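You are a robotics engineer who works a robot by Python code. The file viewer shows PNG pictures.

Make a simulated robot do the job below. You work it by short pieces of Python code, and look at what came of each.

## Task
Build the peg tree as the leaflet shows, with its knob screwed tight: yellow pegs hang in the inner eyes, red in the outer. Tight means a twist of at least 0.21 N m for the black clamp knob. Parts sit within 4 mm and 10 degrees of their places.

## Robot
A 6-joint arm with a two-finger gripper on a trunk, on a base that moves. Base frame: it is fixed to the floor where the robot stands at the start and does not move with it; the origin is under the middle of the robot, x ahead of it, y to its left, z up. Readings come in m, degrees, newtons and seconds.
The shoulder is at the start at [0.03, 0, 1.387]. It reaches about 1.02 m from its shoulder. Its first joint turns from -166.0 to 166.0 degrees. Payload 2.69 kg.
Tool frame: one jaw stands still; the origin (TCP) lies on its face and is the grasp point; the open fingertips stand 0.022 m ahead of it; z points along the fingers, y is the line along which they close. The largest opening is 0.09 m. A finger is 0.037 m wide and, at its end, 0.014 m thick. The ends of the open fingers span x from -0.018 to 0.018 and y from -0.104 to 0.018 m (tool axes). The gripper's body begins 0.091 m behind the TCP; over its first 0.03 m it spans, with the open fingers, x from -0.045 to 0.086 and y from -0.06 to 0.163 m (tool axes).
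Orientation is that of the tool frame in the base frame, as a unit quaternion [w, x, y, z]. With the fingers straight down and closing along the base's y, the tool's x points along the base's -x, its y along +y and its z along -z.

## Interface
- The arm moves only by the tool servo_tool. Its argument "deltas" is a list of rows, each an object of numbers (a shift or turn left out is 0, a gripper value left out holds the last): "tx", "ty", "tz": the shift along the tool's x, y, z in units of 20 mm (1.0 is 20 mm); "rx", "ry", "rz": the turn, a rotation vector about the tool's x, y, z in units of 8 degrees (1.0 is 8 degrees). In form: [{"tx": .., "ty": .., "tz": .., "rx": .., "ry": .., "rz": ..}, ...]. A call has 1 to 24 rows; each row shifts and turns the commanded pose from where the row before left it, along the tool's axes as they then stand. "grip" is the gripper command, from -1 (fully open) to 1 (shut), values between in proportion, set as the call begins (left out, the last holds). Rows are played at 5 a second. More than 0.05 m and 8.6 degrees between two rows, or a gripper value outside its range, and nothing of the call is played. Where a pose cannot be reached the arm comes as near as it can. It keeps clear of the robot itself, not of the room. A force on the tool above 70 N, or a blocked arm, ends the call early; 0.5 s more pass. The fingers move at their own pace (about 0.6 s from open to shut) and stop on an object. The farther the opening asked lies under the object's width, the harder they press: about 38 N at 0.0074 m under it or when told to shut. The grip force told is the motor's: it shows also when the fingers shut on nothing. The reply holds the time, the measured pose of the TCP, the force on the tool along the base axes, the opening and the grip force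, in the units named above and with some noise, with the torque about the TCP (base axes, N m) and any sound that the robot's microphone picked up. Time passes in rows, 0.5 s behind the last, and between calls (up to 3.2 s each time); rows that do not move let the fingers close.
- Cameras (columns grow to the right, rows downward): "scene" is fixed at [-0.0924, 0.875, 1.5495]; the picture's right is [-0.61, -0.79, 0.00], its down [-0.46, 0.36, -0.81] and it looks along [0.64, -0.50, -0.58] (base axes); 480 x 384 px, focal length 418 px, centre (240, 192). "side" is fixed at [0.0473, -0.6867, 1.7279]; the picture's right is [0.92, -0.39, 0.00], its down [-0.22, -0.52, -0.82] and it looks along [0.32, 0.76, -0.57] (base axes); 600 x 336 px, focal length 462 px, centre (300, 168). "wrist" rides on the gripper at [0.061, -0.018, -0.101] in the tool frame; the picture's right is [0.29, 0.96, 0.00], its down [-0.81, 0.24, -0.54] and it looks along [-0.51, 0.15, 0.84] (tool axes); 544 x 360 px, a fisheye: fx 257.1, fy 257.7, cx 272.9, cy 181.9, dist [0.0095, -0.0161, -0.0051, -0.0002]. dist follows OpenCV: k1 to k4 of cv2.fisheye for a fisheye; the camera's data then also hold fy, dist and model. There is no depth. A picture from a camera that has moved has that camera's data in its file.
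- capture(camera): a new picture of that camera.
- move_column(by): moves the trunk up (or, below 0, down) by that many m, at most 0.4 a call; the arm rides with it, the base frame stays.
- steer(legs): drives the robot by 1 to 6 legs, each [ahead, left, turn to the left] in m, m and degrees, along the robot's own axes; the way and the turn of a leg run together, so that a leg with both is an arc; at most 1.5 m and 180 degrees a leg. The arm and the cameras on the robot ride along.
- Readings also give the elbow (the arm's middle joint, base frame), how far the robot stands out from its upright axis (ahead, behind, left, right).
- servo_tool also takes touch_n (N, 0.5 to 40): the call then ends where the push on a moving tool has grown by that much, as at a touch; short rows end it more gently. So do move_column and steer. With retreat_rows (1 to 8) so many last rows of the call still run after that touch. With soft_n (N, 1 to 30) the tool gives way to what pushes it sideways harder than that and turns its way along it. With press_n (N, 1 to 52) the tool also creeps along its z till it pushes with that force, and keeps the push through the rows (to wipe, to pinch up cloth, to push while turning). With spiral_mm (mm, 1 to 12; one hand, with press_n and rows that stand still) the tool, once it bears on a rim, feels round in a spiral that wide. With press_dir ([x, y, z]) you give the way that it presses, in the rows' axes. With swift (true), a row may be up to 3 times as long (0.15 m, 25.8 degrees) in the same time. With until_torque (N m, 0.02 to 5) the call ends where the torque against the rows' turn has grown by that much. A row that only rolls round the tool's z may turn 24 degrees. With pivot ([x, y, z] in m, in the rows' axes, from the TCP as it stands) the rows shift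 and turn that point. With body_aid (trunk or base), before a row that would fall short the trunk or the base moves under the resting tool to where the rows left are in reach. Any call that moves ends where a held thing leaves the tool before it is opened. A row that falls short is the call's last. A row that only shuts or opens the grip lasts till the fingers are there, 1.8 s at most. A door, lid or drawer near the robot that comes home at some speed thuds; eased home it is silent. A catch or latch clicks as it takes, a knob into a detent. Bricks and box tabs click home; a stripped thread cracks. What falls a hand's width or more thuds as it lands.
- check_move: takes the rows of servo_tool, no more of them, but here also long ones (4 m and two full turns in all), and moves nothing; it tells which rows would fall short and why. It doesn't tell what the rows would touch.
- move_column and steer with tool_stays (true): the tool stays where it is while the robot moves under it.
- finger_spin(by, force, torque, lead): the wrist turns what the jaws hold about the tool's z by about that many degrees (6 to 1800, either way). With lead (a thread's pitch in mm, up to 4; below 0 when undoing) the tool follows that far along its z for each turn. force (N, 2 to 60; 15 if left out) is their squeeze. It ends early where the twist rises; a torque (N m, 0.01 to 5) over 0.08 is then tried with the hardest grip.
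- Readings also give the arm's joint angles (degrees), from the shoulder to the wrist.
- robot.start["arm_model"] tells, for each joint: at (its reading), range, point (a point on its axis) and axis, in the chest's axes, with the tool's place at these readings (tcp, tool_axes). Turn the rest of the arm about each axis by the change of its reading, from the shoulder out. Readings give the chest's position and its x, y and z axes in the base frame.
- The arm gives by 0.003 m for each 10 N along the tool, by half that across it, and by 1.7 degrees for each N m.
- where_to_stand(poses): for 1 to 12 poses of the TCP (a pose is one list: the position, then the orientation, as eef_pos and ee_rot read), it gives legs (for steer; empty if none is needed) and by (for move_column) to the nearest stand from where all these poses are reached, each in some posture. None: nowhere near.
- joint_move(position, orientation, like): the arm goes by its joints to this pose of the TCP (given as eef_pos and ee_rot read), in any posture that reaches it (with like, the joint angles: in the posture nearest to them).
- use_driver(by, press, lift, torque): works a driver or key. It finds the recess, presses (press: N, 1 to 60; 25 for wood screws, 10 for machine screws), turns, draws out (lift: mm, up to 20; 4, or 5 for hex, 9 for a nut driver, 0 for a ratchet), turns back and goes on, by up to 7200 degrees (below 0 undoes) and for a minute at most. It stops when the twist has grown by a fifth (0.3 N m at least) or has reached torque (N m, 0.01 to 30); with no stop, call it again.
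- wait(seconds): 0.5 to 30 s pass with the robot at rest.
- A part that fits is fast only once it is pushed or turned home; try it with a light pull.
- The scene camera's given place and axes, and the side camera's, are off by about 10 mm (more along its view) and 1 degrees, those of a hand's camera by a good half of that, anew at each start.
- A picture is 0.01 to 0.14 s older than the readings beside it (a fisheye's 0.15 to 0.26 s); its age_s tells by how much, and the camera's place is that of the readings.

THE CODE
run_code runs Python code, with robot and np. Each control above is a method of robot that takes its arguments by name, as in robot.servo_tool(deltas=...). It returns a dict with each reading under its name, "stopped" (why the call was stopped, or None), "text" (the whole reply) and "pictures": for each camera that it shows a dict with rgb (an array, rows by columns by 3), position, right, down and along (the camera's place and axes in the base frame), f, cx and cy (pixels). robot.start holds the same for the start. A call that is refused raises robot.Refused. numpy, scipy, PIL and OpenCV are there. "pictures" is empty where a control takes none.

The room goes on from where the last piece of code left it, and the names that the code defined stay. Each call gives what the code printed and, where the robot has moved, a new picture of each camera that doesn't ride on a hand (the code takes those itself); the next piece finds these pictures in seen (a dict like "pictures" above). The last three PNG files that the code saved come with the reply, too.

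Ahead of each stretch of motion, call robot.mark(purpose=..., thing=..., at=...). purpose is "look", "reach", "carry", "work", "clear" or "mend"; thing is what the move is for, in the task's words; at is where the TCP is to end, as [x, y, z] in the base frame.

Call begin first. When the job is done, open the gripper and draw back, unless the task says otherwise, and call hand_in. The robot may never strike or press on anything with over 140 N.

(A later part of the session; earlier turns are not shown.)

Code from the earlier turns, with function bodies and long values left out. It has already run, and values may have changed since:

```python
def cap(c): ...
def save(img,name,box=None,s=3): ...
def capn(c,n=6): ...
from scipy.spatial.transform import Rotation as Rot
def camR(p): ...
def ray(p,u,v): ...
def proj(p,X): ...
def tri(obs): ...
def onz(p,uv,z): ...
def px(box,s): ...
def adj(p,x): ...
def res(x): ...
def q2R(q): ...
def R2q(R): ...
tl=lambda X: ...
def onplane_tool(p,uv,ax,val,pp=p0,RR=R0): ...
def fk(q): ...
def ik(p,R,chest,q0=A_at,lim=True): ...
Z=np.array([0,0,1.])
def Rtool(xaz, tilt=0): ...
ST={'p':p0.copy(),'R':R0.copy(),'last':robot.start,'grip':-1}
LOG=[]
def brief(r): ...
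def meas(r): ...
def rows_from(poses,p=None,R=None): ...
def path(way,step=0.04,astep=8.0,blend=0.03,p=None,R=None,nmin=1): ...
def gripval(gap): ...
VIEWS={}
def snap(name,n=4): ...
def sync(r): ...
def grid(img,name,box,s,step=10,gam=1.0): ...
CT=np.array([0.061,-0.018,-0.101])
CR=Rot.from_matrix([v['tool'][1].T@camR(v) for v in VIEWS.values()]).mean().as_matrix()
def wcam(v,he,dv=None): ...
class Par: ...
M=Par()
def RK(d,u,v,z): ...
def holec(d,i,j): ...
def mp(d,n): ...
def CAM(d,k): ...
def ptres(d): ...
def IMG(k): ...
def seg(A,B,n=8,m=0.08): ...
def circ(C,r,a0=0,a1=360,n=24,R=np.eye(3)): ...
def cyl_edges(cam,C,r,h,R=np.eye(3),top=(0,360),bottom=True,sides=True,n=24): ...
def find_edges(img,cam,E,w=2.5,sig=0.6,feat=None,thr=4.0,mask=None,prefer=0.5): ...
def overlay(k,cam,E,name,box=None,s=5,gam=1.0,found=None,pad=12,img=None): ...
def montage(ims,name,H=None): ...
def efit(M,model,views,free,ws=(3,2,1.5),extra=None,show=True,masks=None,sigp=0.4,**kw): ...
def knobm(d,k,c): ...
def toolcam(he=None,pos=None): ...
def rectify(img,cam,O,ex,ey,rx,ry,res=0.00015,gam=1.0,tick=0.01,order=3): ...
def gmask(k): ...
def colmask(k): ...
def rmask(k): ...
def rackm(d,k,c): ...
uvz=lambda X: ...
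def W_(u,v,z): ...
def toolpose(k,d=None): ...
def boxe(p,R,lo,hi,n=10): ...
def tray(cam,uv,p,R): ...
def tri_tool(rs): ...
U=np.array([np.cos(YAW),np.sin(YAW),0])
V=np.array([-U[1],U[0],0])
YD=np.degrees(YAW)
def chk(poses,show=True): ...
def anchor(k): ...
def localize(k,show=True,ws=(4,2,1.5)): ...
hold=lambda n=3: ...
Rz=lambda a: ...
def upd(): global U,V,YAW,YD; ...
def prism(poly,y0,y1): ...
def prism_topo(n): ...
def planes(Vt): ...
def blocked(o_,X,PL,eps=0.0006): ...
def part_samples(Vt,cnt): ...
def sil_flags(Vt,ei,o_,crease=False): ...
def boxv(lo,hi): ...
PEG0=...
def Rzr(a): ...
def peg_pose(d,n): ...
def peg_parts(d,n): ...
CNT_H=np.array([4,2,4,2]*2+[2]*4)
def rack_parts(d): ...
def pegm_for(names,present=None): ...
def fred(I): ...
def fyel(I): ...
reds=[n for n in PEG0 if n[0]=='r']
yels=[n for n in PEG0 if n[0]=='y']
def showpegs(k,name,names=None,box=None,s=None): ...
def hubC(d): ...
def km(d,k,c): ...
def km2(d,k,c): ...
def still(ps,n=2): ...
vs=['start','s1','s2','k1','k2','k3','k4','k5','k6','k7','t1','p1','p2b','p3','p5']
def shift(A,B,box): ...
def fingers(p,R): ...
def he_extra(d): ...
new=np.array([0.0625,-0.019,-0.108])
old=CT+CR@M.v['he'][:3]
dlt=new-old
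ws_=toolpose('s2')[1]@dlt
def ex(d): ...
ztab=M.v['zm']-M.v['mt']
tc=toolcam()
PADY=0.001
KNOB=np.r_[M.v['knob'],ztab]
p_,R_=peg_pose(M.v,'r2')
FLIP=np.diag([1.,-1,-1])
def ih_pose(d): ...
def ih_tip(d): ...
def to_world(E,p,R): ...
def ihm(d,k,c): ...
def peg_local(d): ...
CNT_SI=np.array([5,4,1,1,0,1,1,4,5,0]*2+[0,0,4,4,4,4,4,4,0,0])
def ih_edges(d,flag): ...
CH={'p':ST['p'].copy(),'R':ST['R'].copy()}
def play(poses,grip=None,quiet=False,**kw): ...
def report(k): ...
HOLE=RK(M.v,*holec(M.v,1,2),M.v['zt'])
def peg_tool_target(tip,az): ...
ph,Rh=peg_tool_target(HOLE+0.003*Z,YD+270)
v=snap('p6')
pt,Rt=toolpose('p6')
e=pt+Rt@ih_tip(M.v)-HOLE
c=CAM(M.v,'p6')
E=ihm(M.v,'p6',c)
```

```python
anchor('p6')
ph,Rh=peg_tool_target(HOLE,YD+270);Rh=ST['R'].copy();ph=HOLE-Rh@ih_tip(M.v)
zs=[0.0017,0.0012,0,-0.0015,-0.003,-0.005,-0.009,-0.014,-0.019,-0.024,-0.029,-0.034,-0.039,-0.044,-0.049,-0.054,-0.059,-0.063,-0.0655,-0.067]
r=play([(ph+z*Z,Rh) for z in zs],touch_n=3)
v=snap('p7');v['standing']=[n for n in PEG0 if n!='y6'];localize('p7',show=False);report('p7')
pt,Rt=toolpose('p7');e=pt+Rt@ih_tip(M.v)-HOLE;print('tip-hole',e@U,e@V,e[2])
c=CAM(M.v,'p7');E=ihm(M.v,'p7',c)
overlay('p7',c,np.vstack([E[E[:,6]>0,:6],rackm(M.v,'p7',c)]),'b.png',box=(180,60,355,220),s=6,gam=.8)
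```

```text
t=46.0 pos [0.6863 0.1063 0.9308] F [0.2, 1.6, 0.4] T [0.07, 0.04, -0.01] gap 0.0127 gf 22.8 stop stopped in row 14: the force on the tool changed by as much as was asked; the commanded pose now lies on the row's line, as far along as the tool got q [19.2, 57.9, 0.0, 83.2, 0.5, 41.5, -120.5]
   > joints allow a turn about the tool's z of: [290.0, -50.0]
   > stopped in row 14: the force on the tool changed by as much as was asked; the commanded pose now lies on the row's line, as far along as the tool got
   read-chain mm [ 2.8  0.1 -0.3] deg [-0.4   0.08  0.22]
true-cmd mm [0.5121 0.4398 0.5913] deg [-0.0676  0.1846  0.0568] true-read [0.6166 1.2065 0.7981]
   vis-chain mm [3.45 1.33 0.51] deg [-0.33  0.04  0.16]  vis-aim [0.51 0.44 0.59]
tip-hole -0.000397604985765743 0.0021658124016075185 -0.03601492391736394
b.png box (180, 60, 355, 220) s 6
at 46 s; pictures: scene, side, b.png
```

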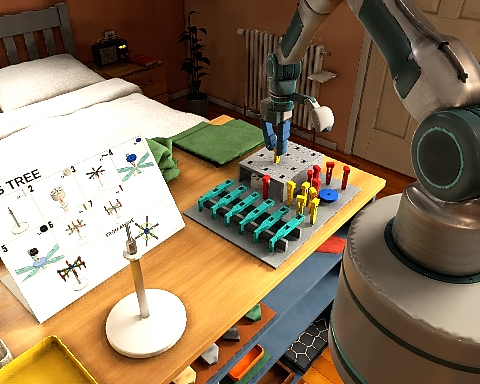

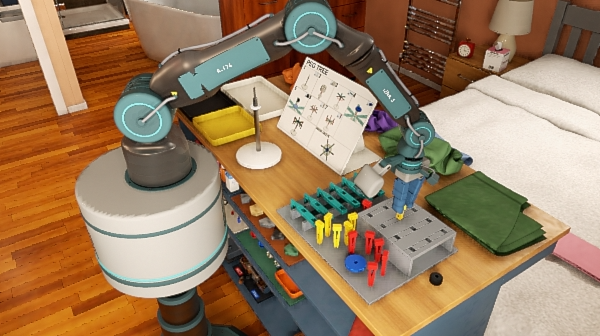

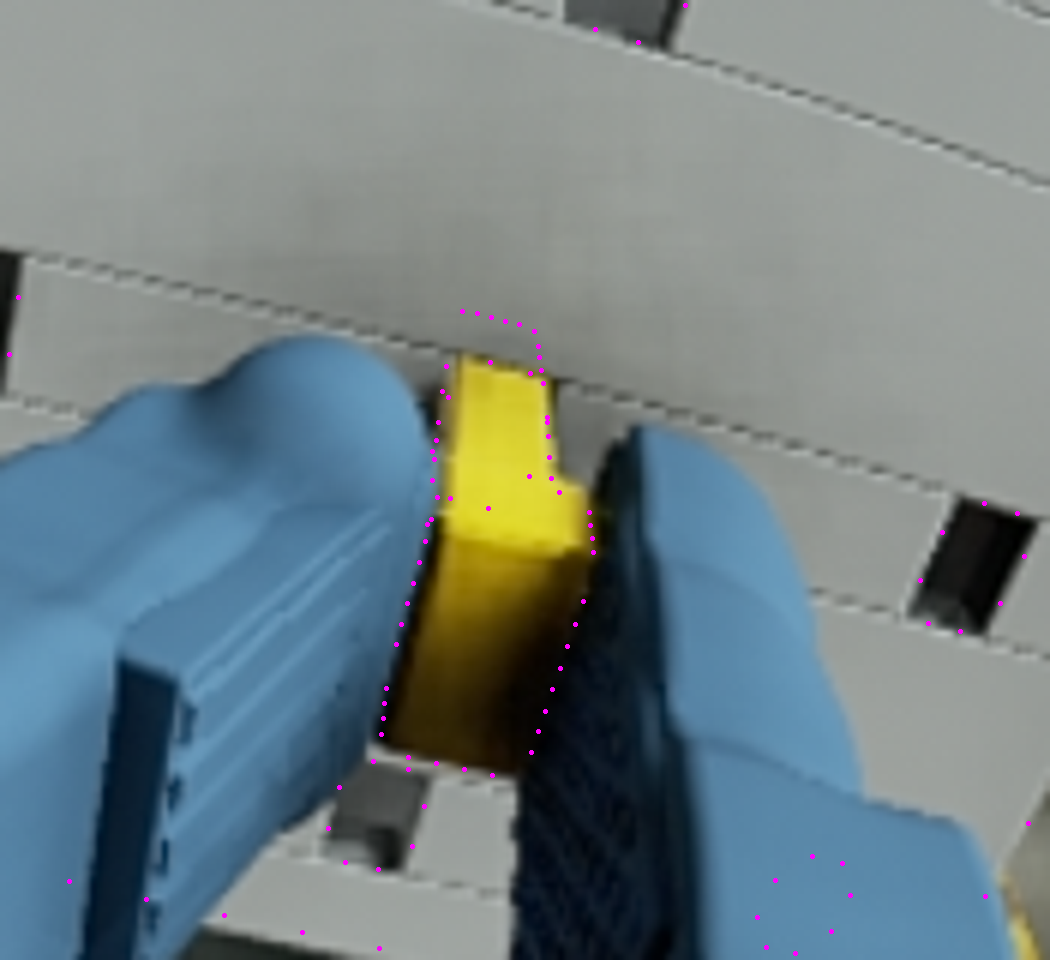

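```python
py6,_=peg_pose(M.v,'y6');pt,Rt=toolpose('p3');pin0=Rt.T@(py6-pt);print(pin0)
M.add('ih',[pin0[0],-0.005,pin0[2],0.035,0,0],[.0006,.0007,.0005,.08,.015,.02],[pin0[0],PADY-0.006,pin0[2],0,0,0])
F=efit(M,ihm,['p5'],['ih'],ws=(2,1.5),thr=6);print('tip',ih_tip(M.v),np.degrees(M.v['ih'][3:]))
anchor('p7');pt,Rt=toolpose('p7');p_,R_=ih_pose(M.v)
e=pt+Rt@(p_+R_@[0,0,-0.04])-HOLE;print('mid-hole',e@U,e@V,e[2],'peg axis',Rt@R_[:,2],'fingertip over rack',pt[2]-0.023-M.v['zt'])
dz=pt[2]-0.0245-M.v['zt']-0.001
pe=pt+0.0013*V-dz*Z
r=play(path([(pt+0.0013*V-0.002*Z,Rt),(pe,Rt)],step=0.005,blend=0.001),touch_n=5)
v=snap('p8');v['standing']=[n for n in PEG0 if n!='y6'];localize('p8',show=False);report('p8')
c=CAM(M.v,'p8');E=ihm(M.v,'p8',c)
overlay('p8',c,np.vstack([E[E[:,6]>0,:6],rackm(M.v,'p8',c)]),'b.png',box=(180,60,355,220),s=6,gam=.8)
```

```text
[ 0.0004 -0.0099  0.0035]
rms 1.3883544913609847
   ih [-0.0003 -0.0056  0.0038  0.0306  0.0032 -0.0255] +- [0.0003 0.0001 0.0004 0.0027 0.0031 0.008 ]
  used {'p5': (38, 132)}
tip [-0.     -0.0081  0.084 ] [ 1.7537  0.1854 -1.4621]
mid-hole 0.0005933024125988415 -0.0005240811282809579 0.008920257195001224 peg axis [ 0.015  -0.027   0.9995] fingertip over rack 0.029920992558239323
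t=47.7 pos [0.6855 0.1075 0.9065] F [-1.3, 2.6, 0.0] T [0.03, 0.01, 0.01] gap 0.0127 gf 22.4 stop None q [19.1, 60.6, 0.0, 82.4, 0.5, 39.7, -120.5]
   > joints allow a turn about the tool's z of: [290.0, -50.0]
   read-chain mm [ 2.2 -0.1  2.8] deg [-0.57  0.07  0.07]
true-cmd mm [-0.6258 -0.4673  3.1748] deg [-0.0597 -0.0115  0.0191] true-read [0.5478 0.8163 0.8519]
   vis-chain mm [2.8  0.7  3.68] deg [-0.39  0.03  0.18]  vis-aim [-0.63 -0.47  3.17]
b.png box (180, 60, 355, 220) s 6
at 48 s; pictures: scene, side, b.png
```

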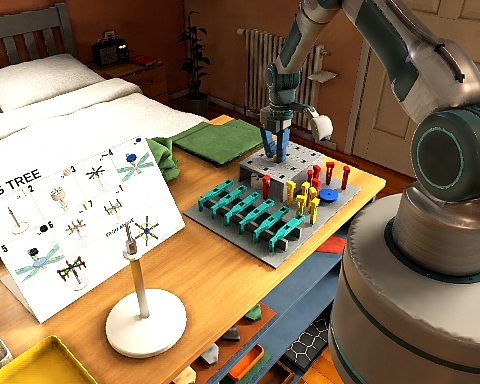

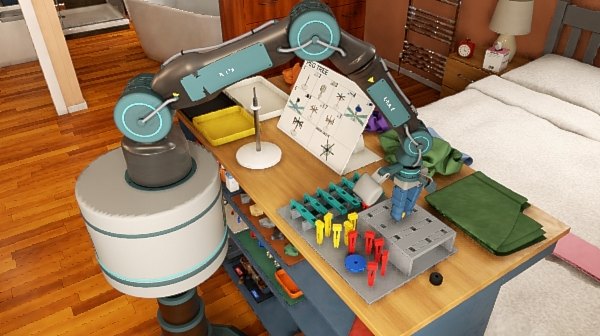

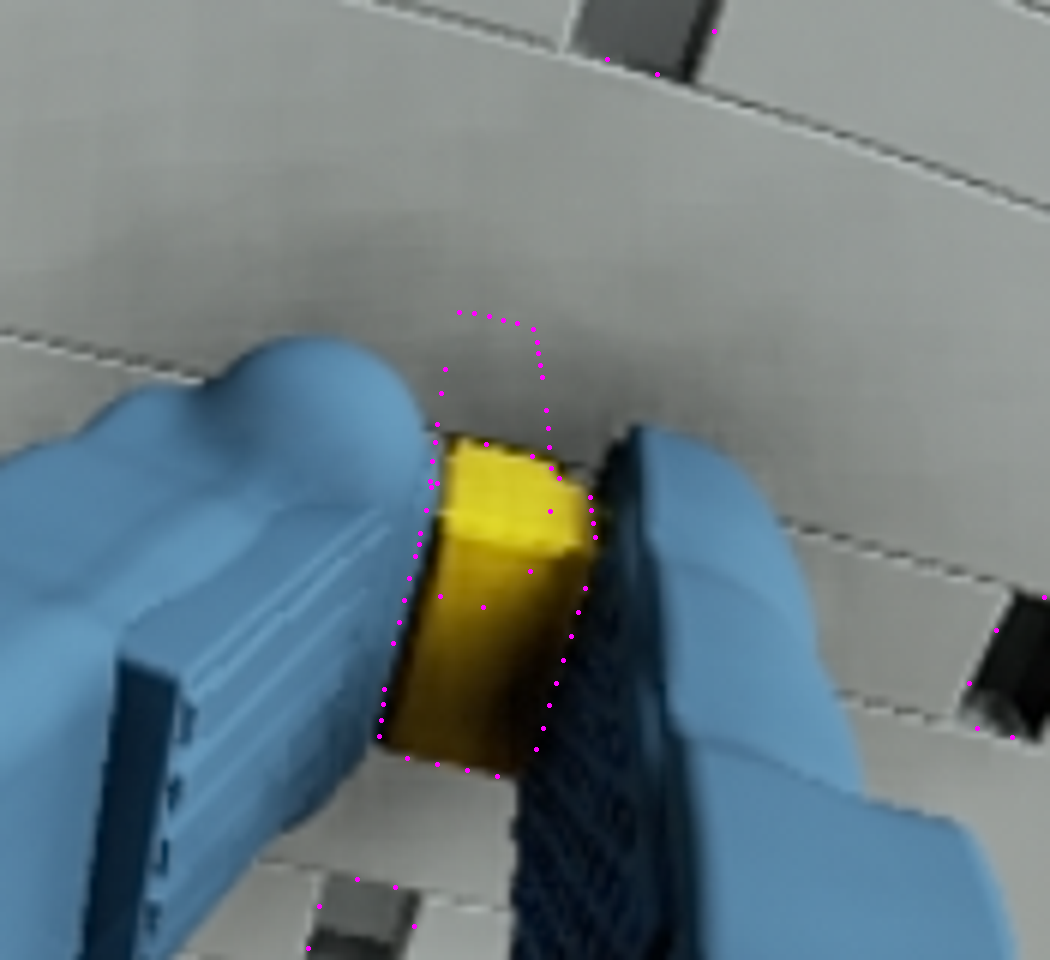

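```python
M.v['hub']=np.array([0.113,0.178]);M.v['hd']=np.array([0.028,0.032])
anchor('p8');pt,Rt=ST['p'].copy(),ST['R'].copy()
Rhub=Rtool(YD+270-4,55)
low=W_(0.083,0.195,0.003);pgh=low-0.022*Rhub[:,2]+0.0185*Rhub[:,0]
pre=pgh-0.10*Rhub[:,2];print(uvz(pgh),uvz(pre))
robot.mark(purpose='reach',thing='hub',at=[float(x) for x in pgh])
off=0.0015*Rt[:,1]
ps1=hold(1)+[(pt+off+0.002*Z,Rt),(pt+off+0.012*Z,Rt)]
ps2=path([(pt+off+0.04*Z,Rt),(W_(0.086,0.245,0.14),Rtool(YD+270-3,42)),(pre,Rhub)],step=0.025,astep=7,p=ps1[-1][0],R=Rt,blend=0.02)
ps=still(ps1+ps2,2);print(len(ps))
if chk(ps):
    r=play(ps,grip=gripval(0.061))
    v=snap('h1');STANDING=[n for n in PEG0 if n!='y6'];v['standing']=list(STANDING);localize('h1');report('h1')
    c=CAM(M.v,'h1');overlay('h1',c,np.vstack([rackm(M.v,'h1',c),cyl_edges(c,hubC(M.v),*M.v['hd'])]),'a.png',box=(0,0,544,360),s=2.5,gam=.8)
    grid(IMG('h1'),'b.png',(170,40,330,190),7,gam=0.6)
```

```text
[0.0835 0.2024 0.0308] [0.0892 0.2841 0.0881]
16
every row is in reach
t=52.4 pos [0.6661 0.259  0.8948] F [0.2, -0.1, 0.1] T [0.03, -0.01, 0.0] gap 0.0603 gf 0.0 stop None q [-14.7, 68.5, 0.0, 90.8, -69.1, 60.3, -23.7]
   > mean force: [0.28, -0.07, 0.1]
   > joints allow a turn about the tool's z of: [190.0, -140.0]
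   read-chain mm [ 1.9 -0.1  1.1] deg [-0.37  0.11  0.22]
rms 0.9456113888636278
   dv_h1 [ 0.0006 -0.0016  0.0015  0.0008  0.0008 -0.0005] +- [0.0003 0.0002 0.0002 0.0011 0.001  0.0011]
  used {'h1': (101, 232)}
true-cmd mm [ 0.1411 -0.422  -1.7422] deg [0.1045 0.069  0.1397] true-read [ 0.5937  0.2375 -0.146 ]
   vis-chain mm [2.46 0.15 0.93] deg [-0.28  0.1   0.32]  vis-aim [ 0.14 -0.42 -1.74]
a.png box (0, 0, 544, 360) s 2.5
at 52 s; pictures: scene, side, a.png, b.png
```

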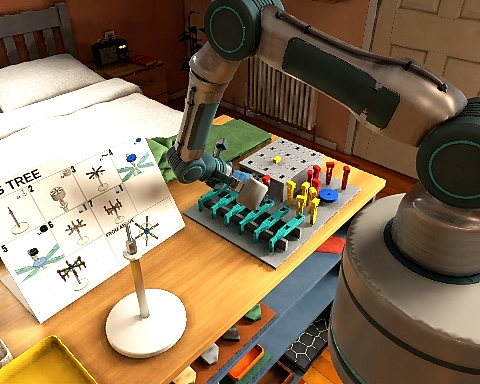

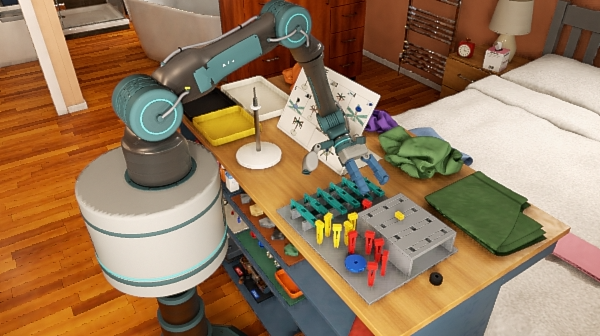

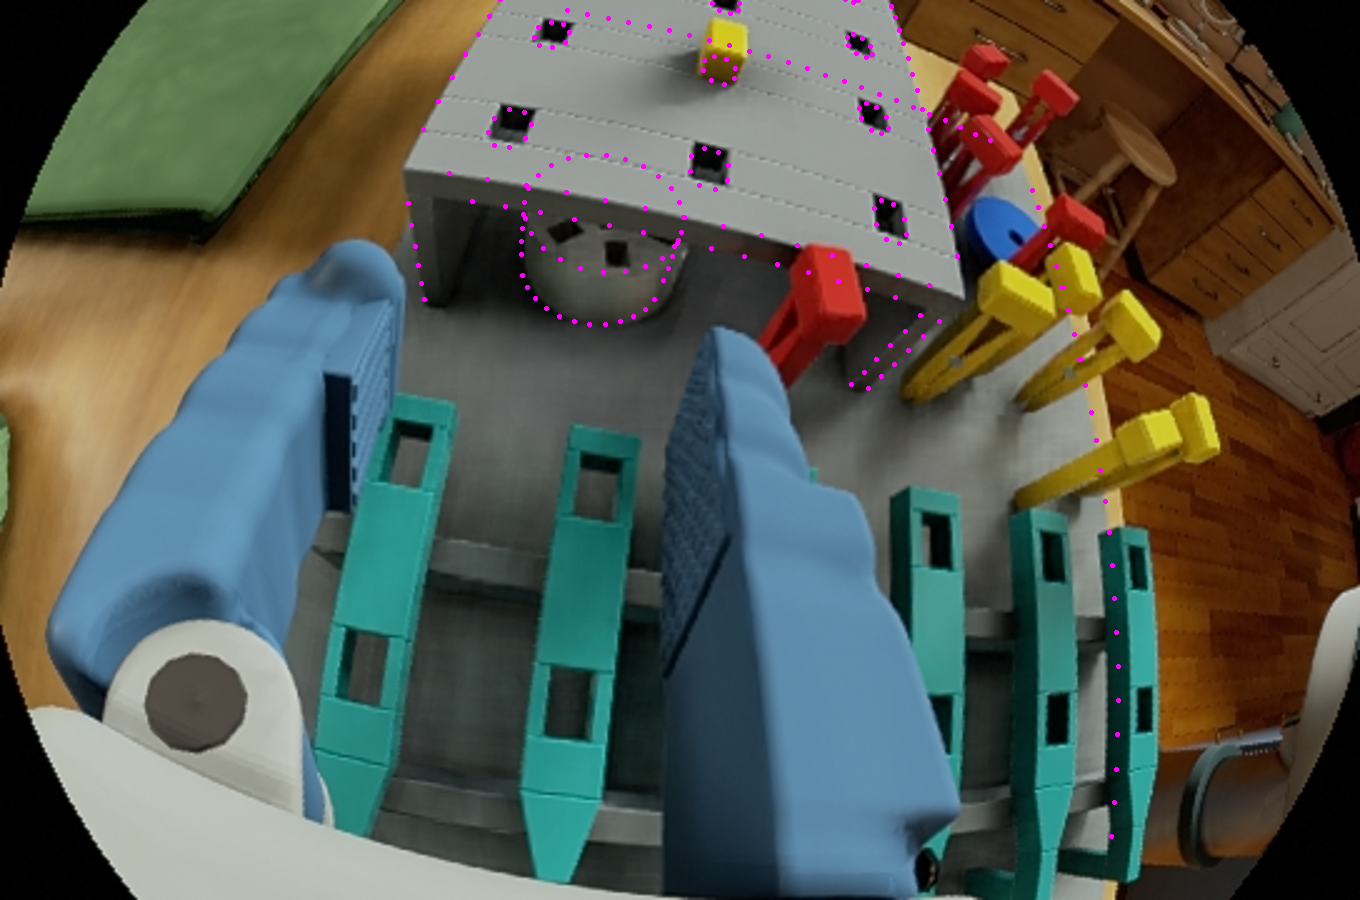

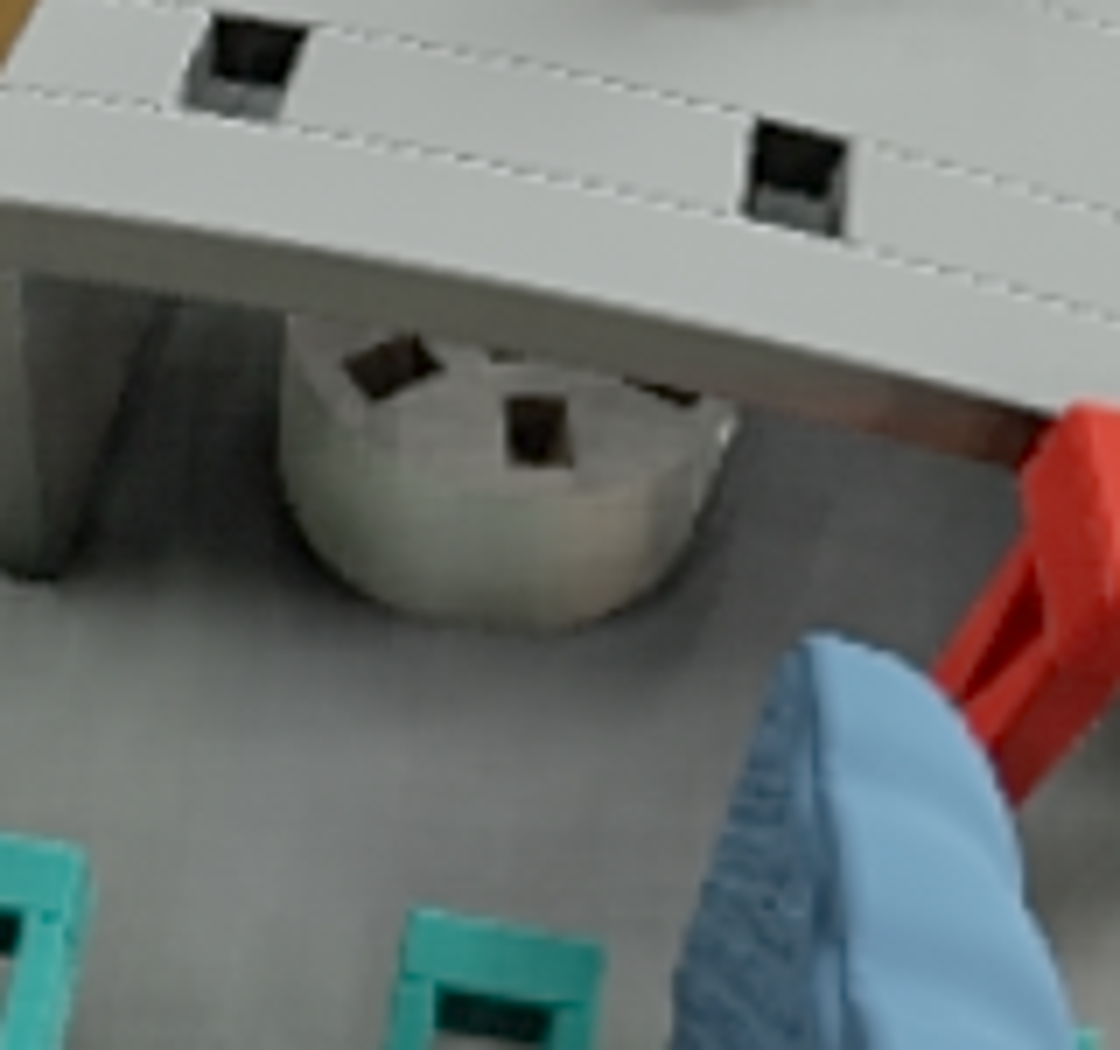

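```python
M.add('hub',[0.112,0.178]);M.add('hubyaw',np.radians(92));M.add('hd',[0.029,0.032]);M.add('sock',[0.0195,0.0105,0.008],[.003,.002,.002])
def sock_edges(C,R,d,idxs=range(6),n=3):
    r0,l,w=d['sock'];E=[]
    for i in idxs:
        Q=R@Rzr(i*np.pi/3);q=[C+Q@[r0+a*l/2,b*w/2,0] for a,b in((-1,-1),(1,-1),(1,1),(-1,1))]
        for j in range(4): E.append(seg(q[j],q[(j+1)%4],n,0.22))
    return np.vstack(E)
def hubm(d,k,c):
    C=hubC(d);r,h=d['hd'];E=cyl_edges(c,C,r,h,top=None,n=36)
    if k=='h1': E=np.vstack([E,sock_edges(C+h*Z,Rzr(d['hubyaw']+d['rk'][2]),d,(0,1,5))])
    if d is M.v: E=np.c_[E,~blocked(c['position'],E[:,:3],[planes(v) for v in rack_parts(d)],0)]
    return E
c=CAM(M.v,'h1');a=px((170,40),7)
for z in (0.028,0.032,0.036):
    print(z,[uvz(onz(c,a(*uv),M.v['zm']+z)) for uv in((537,430),(393,367))])
F=efit(M,hubm,['h1','p1','k7'],['hub','hubyaw','hd','sock'],ws=(3,2,1.5),thr=2.5,masks=gmask)
E=hubm(M.v,'h1',c);overlay('h1',c,E[E[:,6]>0],'a.png',s=12,gam=.6)
rectify(IMG('h1'),c,W_(0,0,M.v['hd'][1]),U,V,(0.075,0.15),(0.17,0.225),res=0.00008,gam=.6,tick=0.005).save('b.png')
rectify(IMG('h1'),tc,[0.017,0,0],[0,1,0],[0,0,1],(-0.095,0.03),(-0.09,0.04),gam=0.7,res=0.00014).save('c.png')
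```

```text
0.028 [array([0.1057, 0.1936, 0.028 ]), array([0.1246, 0.1881, 0.028 ])]
0.032 [array([0.1058, 0.1969, 0.032 ]), array([0.1243, 0.1915, 0.032 ])]
0.036 [array([0.1059, 0.2002, 0.036 ]), array([0.124 , 0.1949, 0.036 ])]
rms 2.09765074565289
   hub [0.1103 0.1783] +- [0.0001 0.0002]
   hubyaw 1.47218 +- 0.01458
   hd [0.0293 0.0326] +- [0.0001 0.0004]
   sock [0.0183 0.0115 0.0055] +- [0.0003 0.0005 0.0006]
  used {'h1': (41, 62), 'p1': (12, 26), 'k7': (20, 26)}
a.png box (197, 73, 286, 143) s 12
at 52 s; pictures: a.png, b.png, c.png
```

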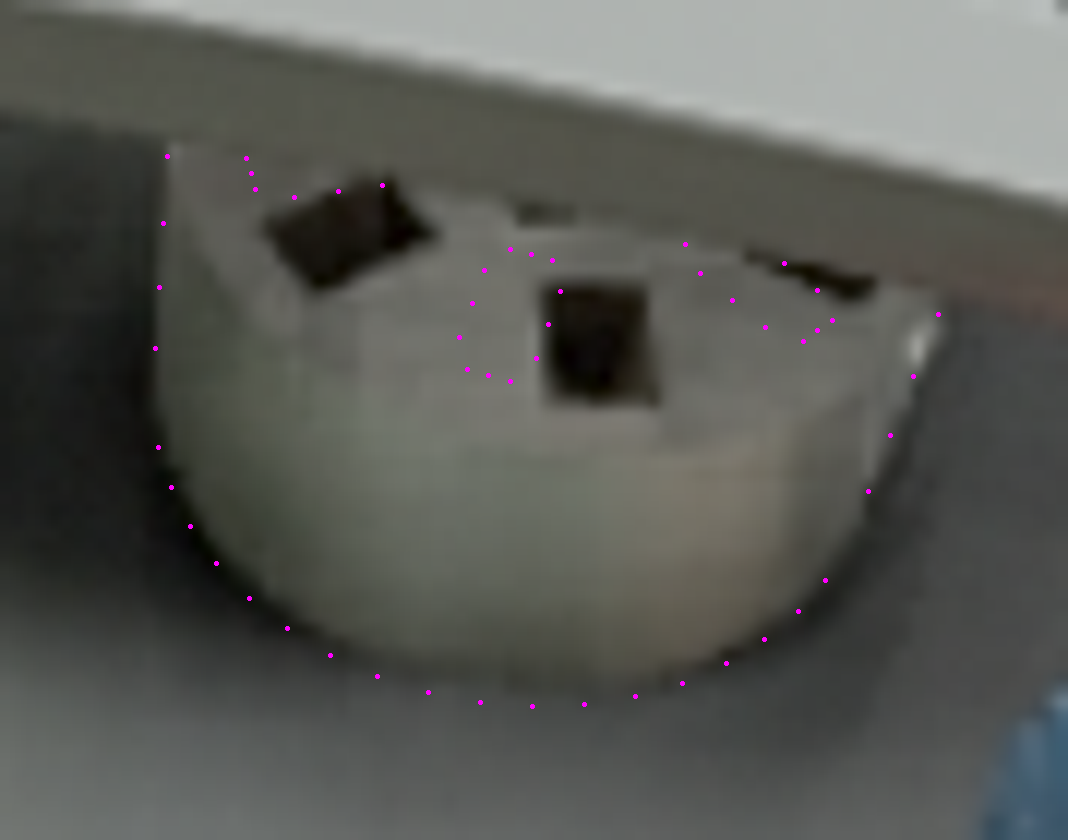

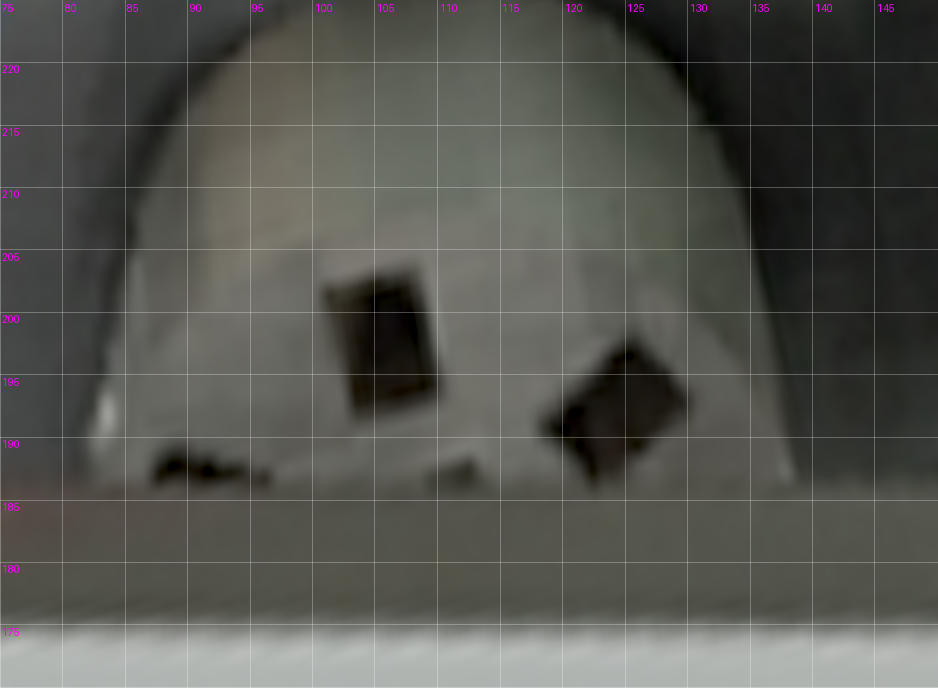

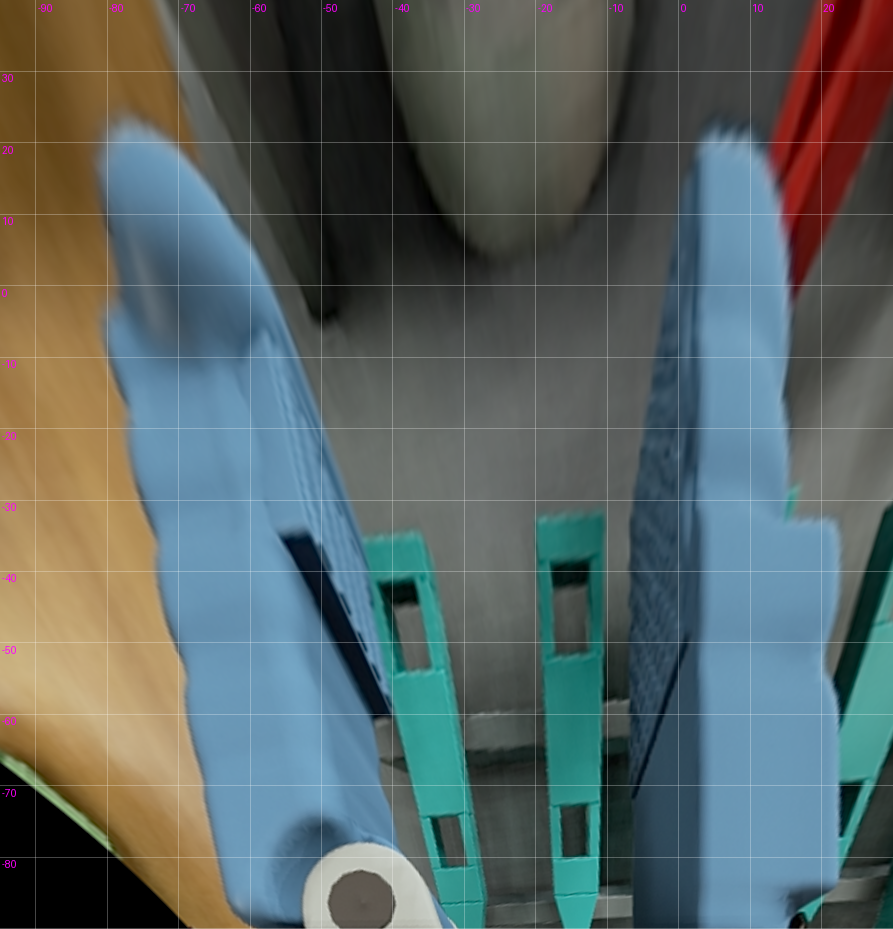

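```python
M.add('hubyaw',np.radians(104));M.add('sock',[0.0195,0.0105,0.0077],[.002,.001,.001])
F=efit(M,hubm,['h1','p1'],['hub','hubyaw','hd','sock'],ws=(2,1.5),thr=2.5,masks=gmask)
anchor('h1')
Rhub=Rtool(YD+270-4,53.5);C=hubC(M.v);rh=0.0288
fw=Rhub[:,2]*[1,1,0];fw/=np.linalg.norm(fw)
def hubpose(t,h=0.002):
    low=C+Rhub[:,1]*(rh+0.0017-PADY)-fw*t+h*Z
    return low-0.022*Rhub[:,2]+0.0185*Rhub[:,0]
def lipclear(p):
    out=[]
    for y in (0.016,0.0,-0.06,-0.075):
        A=uvz(p+Rhub@[0.0185,y,0]);d=np.array([Rhub[:,2]@U,Rhub[:,2]@V,Rhub[2,2]]);out.append(0.0603-(A+d*(M.v['L'][1]-A[1])/d[1])[2])
    return np.array(out)*1000
for t in (0.018,0.02,0.022): 
    p_=hubpose(t);print(t,uvz(p_),lipclear(p_),'blk',uvz(p_+Rhub@[-.045,0,-.091])[2],'hub top centre in tool',Rhub.T@(C+0.03*Z-p_))
pgh=hubpose(0.0205)
r6v=np.vstack(peg_parts(M.v,'r6'));print('r6 in tool y min',((r6v-pgh)@Rhub)[:,1].min())
pre=pgh-0.017*Rhub[:,2]+0.001*(-fw)
r=play(still(path([(pre-0.02*Rhub[:,2]+0.002*U,Rhub),(pre,Rhub)],step=0.008,astep=2,blend=0.005),1),touch_n=4)
v=snap('h2');v['standing']=list(STANDING);localize('h2');report('h2')
c=CAM(M.v,'h2');E=hubm(M.v,'h2',c);overlay('h2',c,np.vstack([rackm(M.v,'h2',c),E[E[:,6]>0,:6]]),'a.png',box=(100,30,420,260),s=4,gam=.7)
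pt,Rt=toolpose('h2');print('hub in tool',Rt.T@(C+0.03*Z-pt),'r6',((r6v-pt)@Rt)[:,1].min())
```

```text
rms 1.6122315505859441
   hub [0.1102 0.1787] +- [0.0001 0.0003]
   hubyaw 1.80026 +- 0.00673
   hd [0.0292 0.0325] +- [0.0002 0.0003]
   sock [0.0192 0.0109 0.0078] +- [0.0002 0.0002 0.0002]
  used {'h1': (55, 62), 'p1': (12, 26)}
0.018 [0.0825 0.2054 0.03  ] [ 4.2469  3.419   0.3144 -0.4617] blk 0.04791276809654532 hub top centre in tool [ 0.0147 -0.0295  0.0198]
0.02 [0.0826 0.2074 0.03  ] [5.7268 4.8989 1.7944 1.0182] blk 0.04791276809654532 hub top centre in tool [ 0.0159 -0.0295  0.0214]
0.022 [0.0828 0.2094 0.03  ] [7.2068 6.3789 3.2743 2.4981] blk 0.04791276809654532 hub top centre in tool [ 0.0171 -0.0295  0.023 ]
r6 in tool y min 0.024417340944168666
t=55.9 pos [0.6734 0.2089 0.8565] F [-0.4, 0.9, 0.0] T [0.01, 0.02, 0.03] gap 0.0609 gf 0.5 stop stopped in row 10: the force on the tool changed by as much as was asked; the commanded pose now lies on the row's line, as far along as the tool got q [-9.1, 72.6, 0.0, 88.7, -74.9, 56.5, -21.9]
   > joints allow a turn about the tool's z of: [190.0, -150.0]
   > stopped in row 10: the force on the tool changed by as much as was asked; the commanded pose now lies on the row's line, as far along as the tool got
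   read-chain mm [ 2.1 -0.2  1.3] deg [-0.37  0.11  0.22]
rms 0.6658274250376005
   dv_h2 [ 0.001   0.0002 -0.0007 -0.0006 -0.0008  0.0023] +- [0.0002 0.0002 0.0002 0.001  0.0009 0.001 ]
  used {'h2': (71, 232)}
true-cmd mm [ 1.0159  0.0067 -0.2128] deg [ 0.0524 -0.1763  0.0643] true-read [ 1.6096  0.2442 -0.3589]
   vis-chain mm [3.69 0.01 0.95] deg [-0.23 -0.08  0.38]  vis-aim [ 1.02  0.01 -0.21]
a.png box (100, 30, 420, 260) s 4
hub in tool [ 0.0166 -0.0255  0.0531] r6 0.027831285437673752
at 56 s; pictures: scene, side, a.png
```

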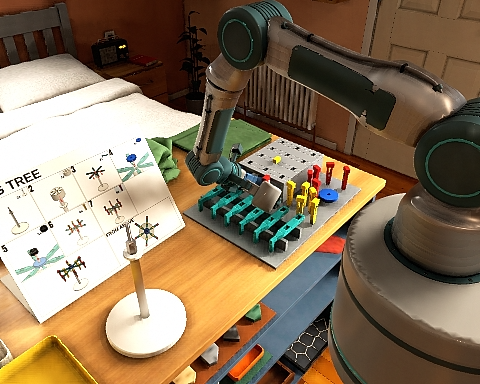

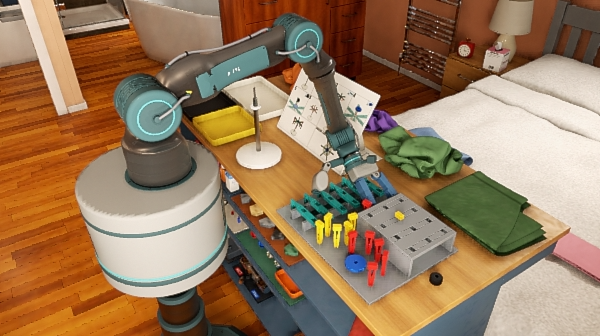

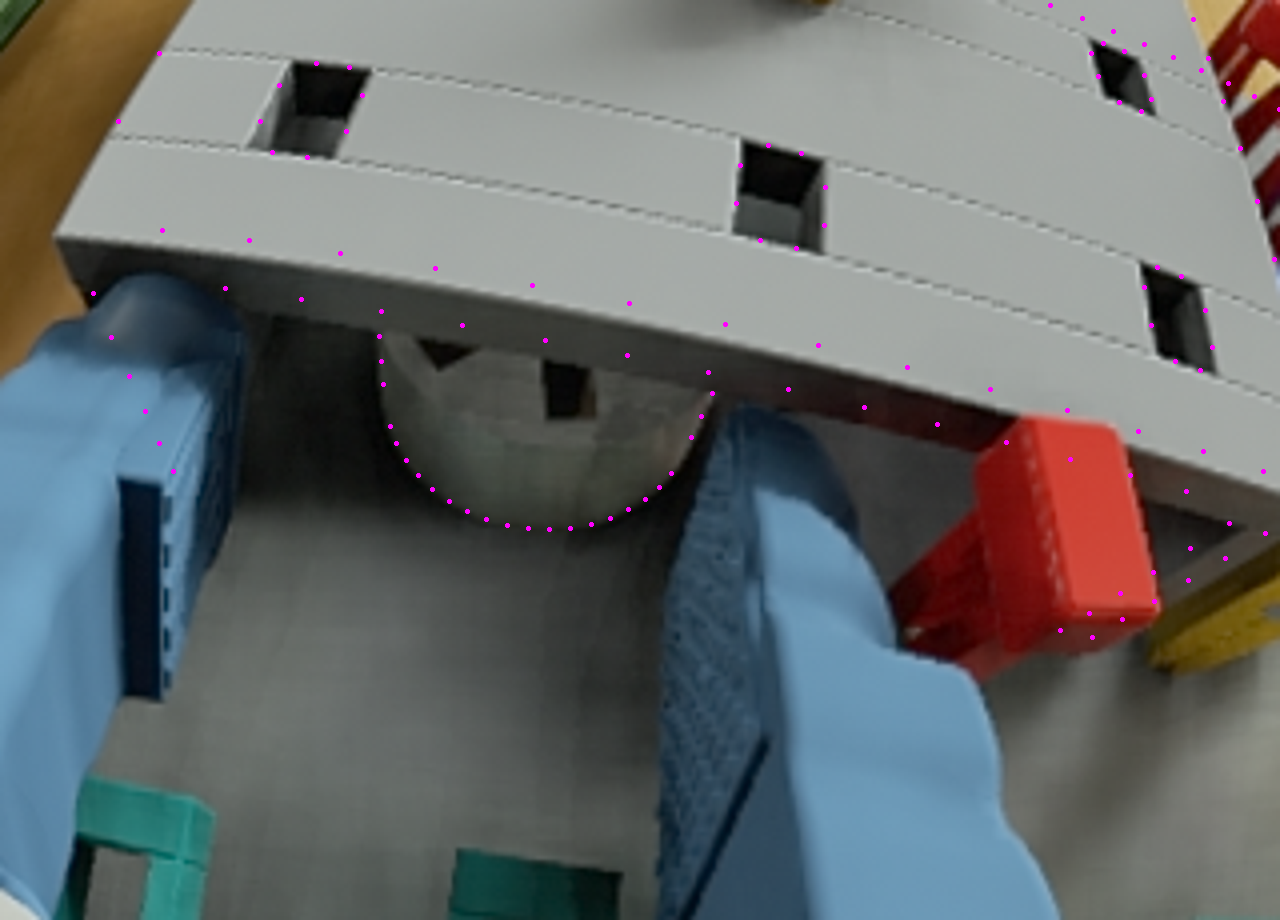

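```python
M.add('h0',[0.0,-0.001],[.003,.003],[0,0])
def holec(d,i,j): return d['L'][0]/2+(i-1)*d['pitch'][0]+d['h0'][0],d['L'][1]/2+(j-1.5)*d['pitch'][1]+d['h0'][1]
M.v['L']=M.v['L']+[0,0.002]
vs2=['s2','k1','k2','k4','k5','t1','p1','p2b','p3','p5','p7','h1','h2']
F=efit(M,rackm,vs2,['L','h0','pitch','th']+['dv_'+k for k in vs2 if k[0] in 'ph'],ws=(2,1.5),masks=rmask,sigp=0.5)
F=efit(M,hubm,['h1','p1','h2'],['hub','hubyaw','hd'],ws=(2,1.5),thr=2.5,masks=gmask)
c=CAM(M.v,'h2');E=hubm(M.v,'h2',c);overlay('h2',c,np.vstack([rackm(M.v,'h2',c),E[E[:,6]>0,:6]]),'a.png',box=(100,70,240,180),s=9,gam=.6)
pt,Rt=toolpose('h2');C=hubC(M.v)
for n,t in [('mov up tip',(.0185,-.07,.022)),('mov up',(.0185,-.07,.012)),('mov back',(.0185,-.078,.015)),('mov back low',(-.0185,-.078,.015)),('fix up tip',(.0185,0,.022))]: print(n,uvz(pt+Rt@t)*1000)
print(lipclear(pt),ST['last']['text'])
```

```text
rms 0.6329688490649314
   L [0.1705 0.2131] +- [0.0001 0.0001]
   h0 [ 0.     -0.0013] +- [0. 0.]
   pitch [0.0602 0.0552] +- [0. 0.]
   th [0.0102 0.0075] +- [0.0001 0.0001]
   dv_p1 [ 0.0005 -0.0006 -0.0006  0.0002  0.0002  0.0002] +- [0.0003 0.0003 0.0003 0.0011 0.0012 0.0008]
   dv_p2b [ 0.0012  0.0001  0.0002 -0.0003 -0.0003  0.0003] +- [0.0002 0.0002 0.0003 0.0011 0.0012 0.0008]
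   dv_p3 [-0.0002 -0.0006 -0.0009  0.0003  0.0011  0.0017] +- [0.0002 0.0002 0.0002 0.001  0.0012 0.0008]
   dv_p5 [-0.0009 -0.0003 -0.0006  0.0007 -0.0009 -0.0011] +- [0.0003 0.0003 0.0002 0.0012 0.0011 0.0008]
   dv_p7 [ 0.0008  0.0003 -0.0003  0.0009 -0.0019 -0.0016] +- [0.0002 0.0002 0.0001 0.001  0.0009 0.0007]
   dv_h1 [ 0.0001  0.0007  0.0014 -0.0001  0.001  -0.0002] +- [0.0003 0.0002 0.0002 0.001  0.001  0.001 ]
   dv_h2 [ 0.001  -0.     -0.0008 -0.0009 -0.0006  0.0027] +- [0.0002 0.0002 0.0002 0.0009 0.0008 0.0009]
  used {'s2': (151, 232), 'k1': (160, 232), 'k2': (162, 232), 'k4': (178, 232), 'k5': (129, 200), 't1': (188, 232), 'p1': (135, 232), 'p2b': (95, 232), 'p3': (86, 232), 'p5': (98, 200), 'p7': (91, 200), 'h1': (115, 232), 'h2': (98, 232)}
rms 1.079025644756311
   hub [0.1102 0.1778] +- [0.0001 0.0002]
   hubyaw 1.80288 +- 0.00626
   hd [0.0298 0.0289] +- [0.0001 0.0003]
  used {'h1': (54, 62), 'p1': (10, 26), 'h2': (24, 26)}
a.png box (100, 70, 240, 180) s 9
mov up tip [155.9972 199.4532  50.3527]
mov up [156.4704 207.4957  56.2767]
mov back [164.3107 204.5568  54.576 ]
mov back low [166.0369 226.4104  24.7693]
fix up tip [ 86.1519 204.0564  49.6828]
[4.85   4.0221 0.9175 0.1414] time_s: 55.9
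eef_pos: [0.6734, 0.2089, 0.8565]
ee_rot: [0.298, 0.666, -0.593, 0.34]
contact_force: [-0.4, 0.9, 0.0]
wrist_torque: [0.01, 0.02, 0.03]
finger_gap: 0.0609
grip_force: 0.5
joint angles: [-9.1, 72.6, 0.0, 88.7, -74.9, 56.5, -21.9]
elbow: [0.4876, 0.3704, 1.3417]
joints allow a turn about the tool's z of: [190.0, -150.0]
trunk travel left (down, up): [-0.326, 0.214]
robot x, y, heading: [0.068, 0.3077, 0.2]
stands out: [0.687, 0.27, 0.27, 0.27]
chest position: [0.072, 0.3083, 1.2577]
chest axes: [[1.0, 0.0043, -0.0038], [-0.0043, 1.0, -0.0004], [0.0038, 0.0005, 1.0]]
stopped in row 10: the force on the tool changed by as much as was asked; the commanded pose now lies on the row's line, as far along as the tool got
at 56 s; pictures: a.png
```

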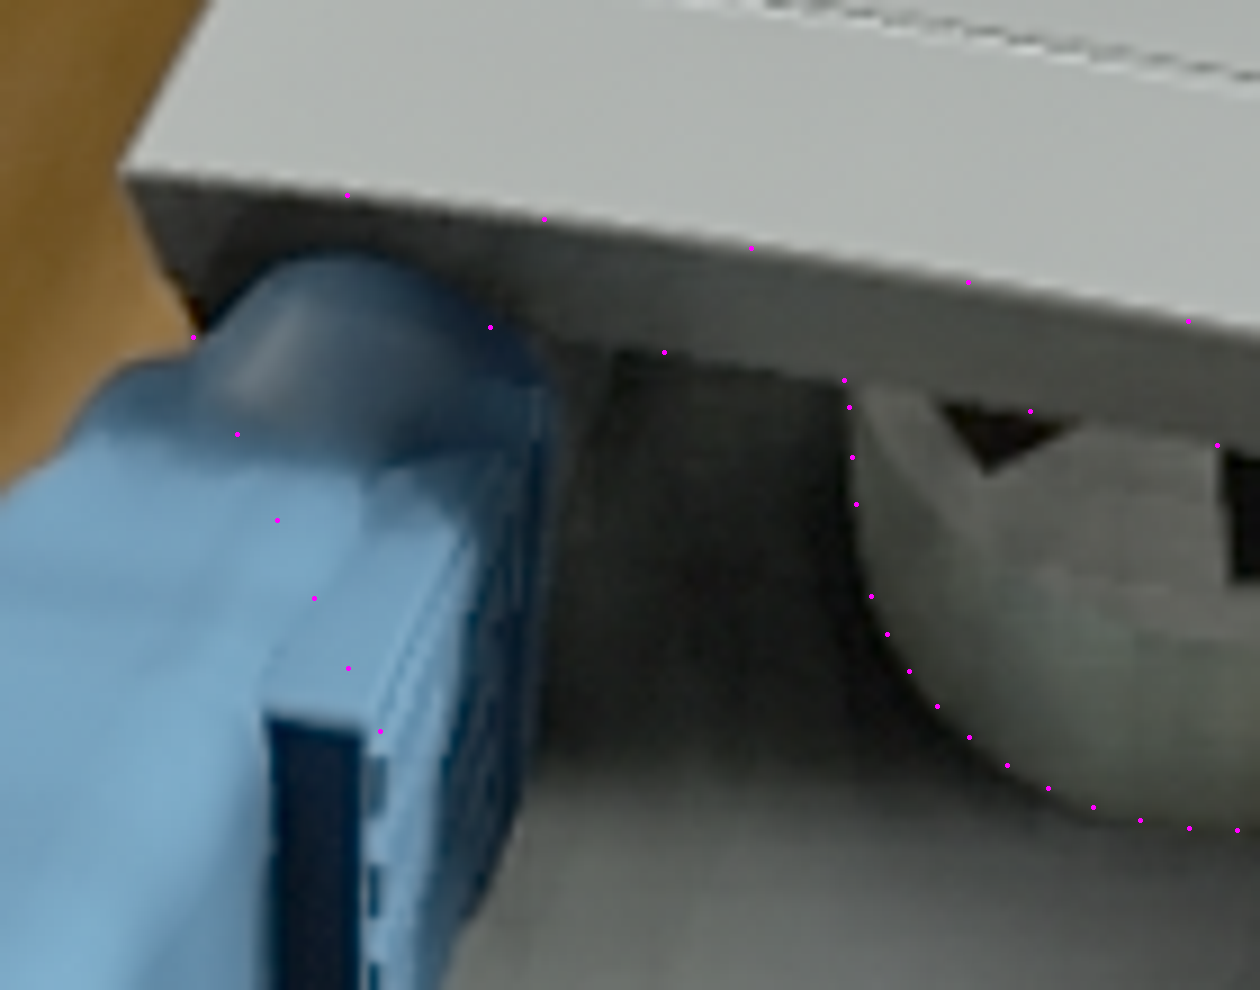

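```python
anchor('h2');pt=ST['p'].copy();rh=0.0293
pgh=hubpose(0.0205,0.0015);print(lipclear(pgh))
dy=(pgh-pt)@Rhub[:,1];print(dy)
w1=pt+dy*Rhub[:,1]-0.0055*Rhub[:,0]
w2=w1+Rhub[:,2]*((w1[2]-pgh[2]-0.0005)/-Rhub[2,2])
for w in (w1,w2,pgh):
    A=uvz(w+Rhub@[-.0185,-.07,0]);print(uvz(w),lipclear(w),'over arm tip',(A[2]+(0.2672-A[1])*0.742-0.0443)*1000)
ps=[((pt+w1)/2,Rhub),(w1,Rhub)]+path([(w2,Rhub)],step=0.004,p=w1,R=Rhub)+path([(pgh,Rhub)],step=0.002,p=w2,R=Rhub)
r=play(ps,touch_n=3)
v=snap('h3');v['standing']=list(STANDING);localize('h3',show=False);report('h3')
c=CAM(M.v,'h3');E=hubm(M.v,'h3',c);overlay('h3',c,np.vstack([rackm(M.v,'h3',c),E[E[:,6]>0,:6]]),'a.png',box=(90,60,420,300),s=4,gam=.7)
pt,Rt=toolpose('h3');print('hub in tool',Rt.T@(C+0.028*Z-pt),'r6',((r6v-pt)@Rt)[:,1].min(),lipclear(pt),uvz(pt))
```

```text
[ 4.1793  3.3514  0.2468 -0.5293]
0.0040495168811345485
[0.0842 0.2362 0.0434] [11.9015 11.0736  7.9691  7.1929] over arm tip 2.6825818194411504
[0.083  0.2181 0.03  ] [11.9015 11.0736  7.9691  7.1929] over arm tip 2.686783647193214
[0.0822 0.207  0.0295] [ 4.1793  3.3514  0.2468 -0.5293] over arm tip 10.411579409310715
t=59.4 pos [0.6715 0.1795 0.836 ] F [-0.9, 0.6, -0.6] T [0.01, -0.03, 0.02] gap 0.0603 gf 0.1 stop None q [-6.4, 74.9, 0.0, 87.3, -77.0, 55.8, -21.9]
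   > joints allow a turn about the tool's z of: [190.0, -150.0]
   read-chain mm [ 1.3 -3.4 -0.7] deg [-0.41  0.31 -0.02]
true-cmd mm [-1.5163 -0.5396 -1.2988] deg [-0.2106  0.3262 -0.3515] true-read [1.0379 2.5849 0.4241]
   vis-chain mm [ 2.37 -0.85 -0.3 ] deg [-0.46  0.26  0.05]  vis-aim [-1.52 -0.54 -1.3 ]
a.png box (90, 60, 420, 300) s 4
hub in tool [ 0.0158 -0.0317  0.0214] r6 0.022754915378003154 [5.2951 4.4673 1.3627 0.5865] [0.0806 0.2068 0.0282]
at 59 s; pictures: scene, side, a.png
```

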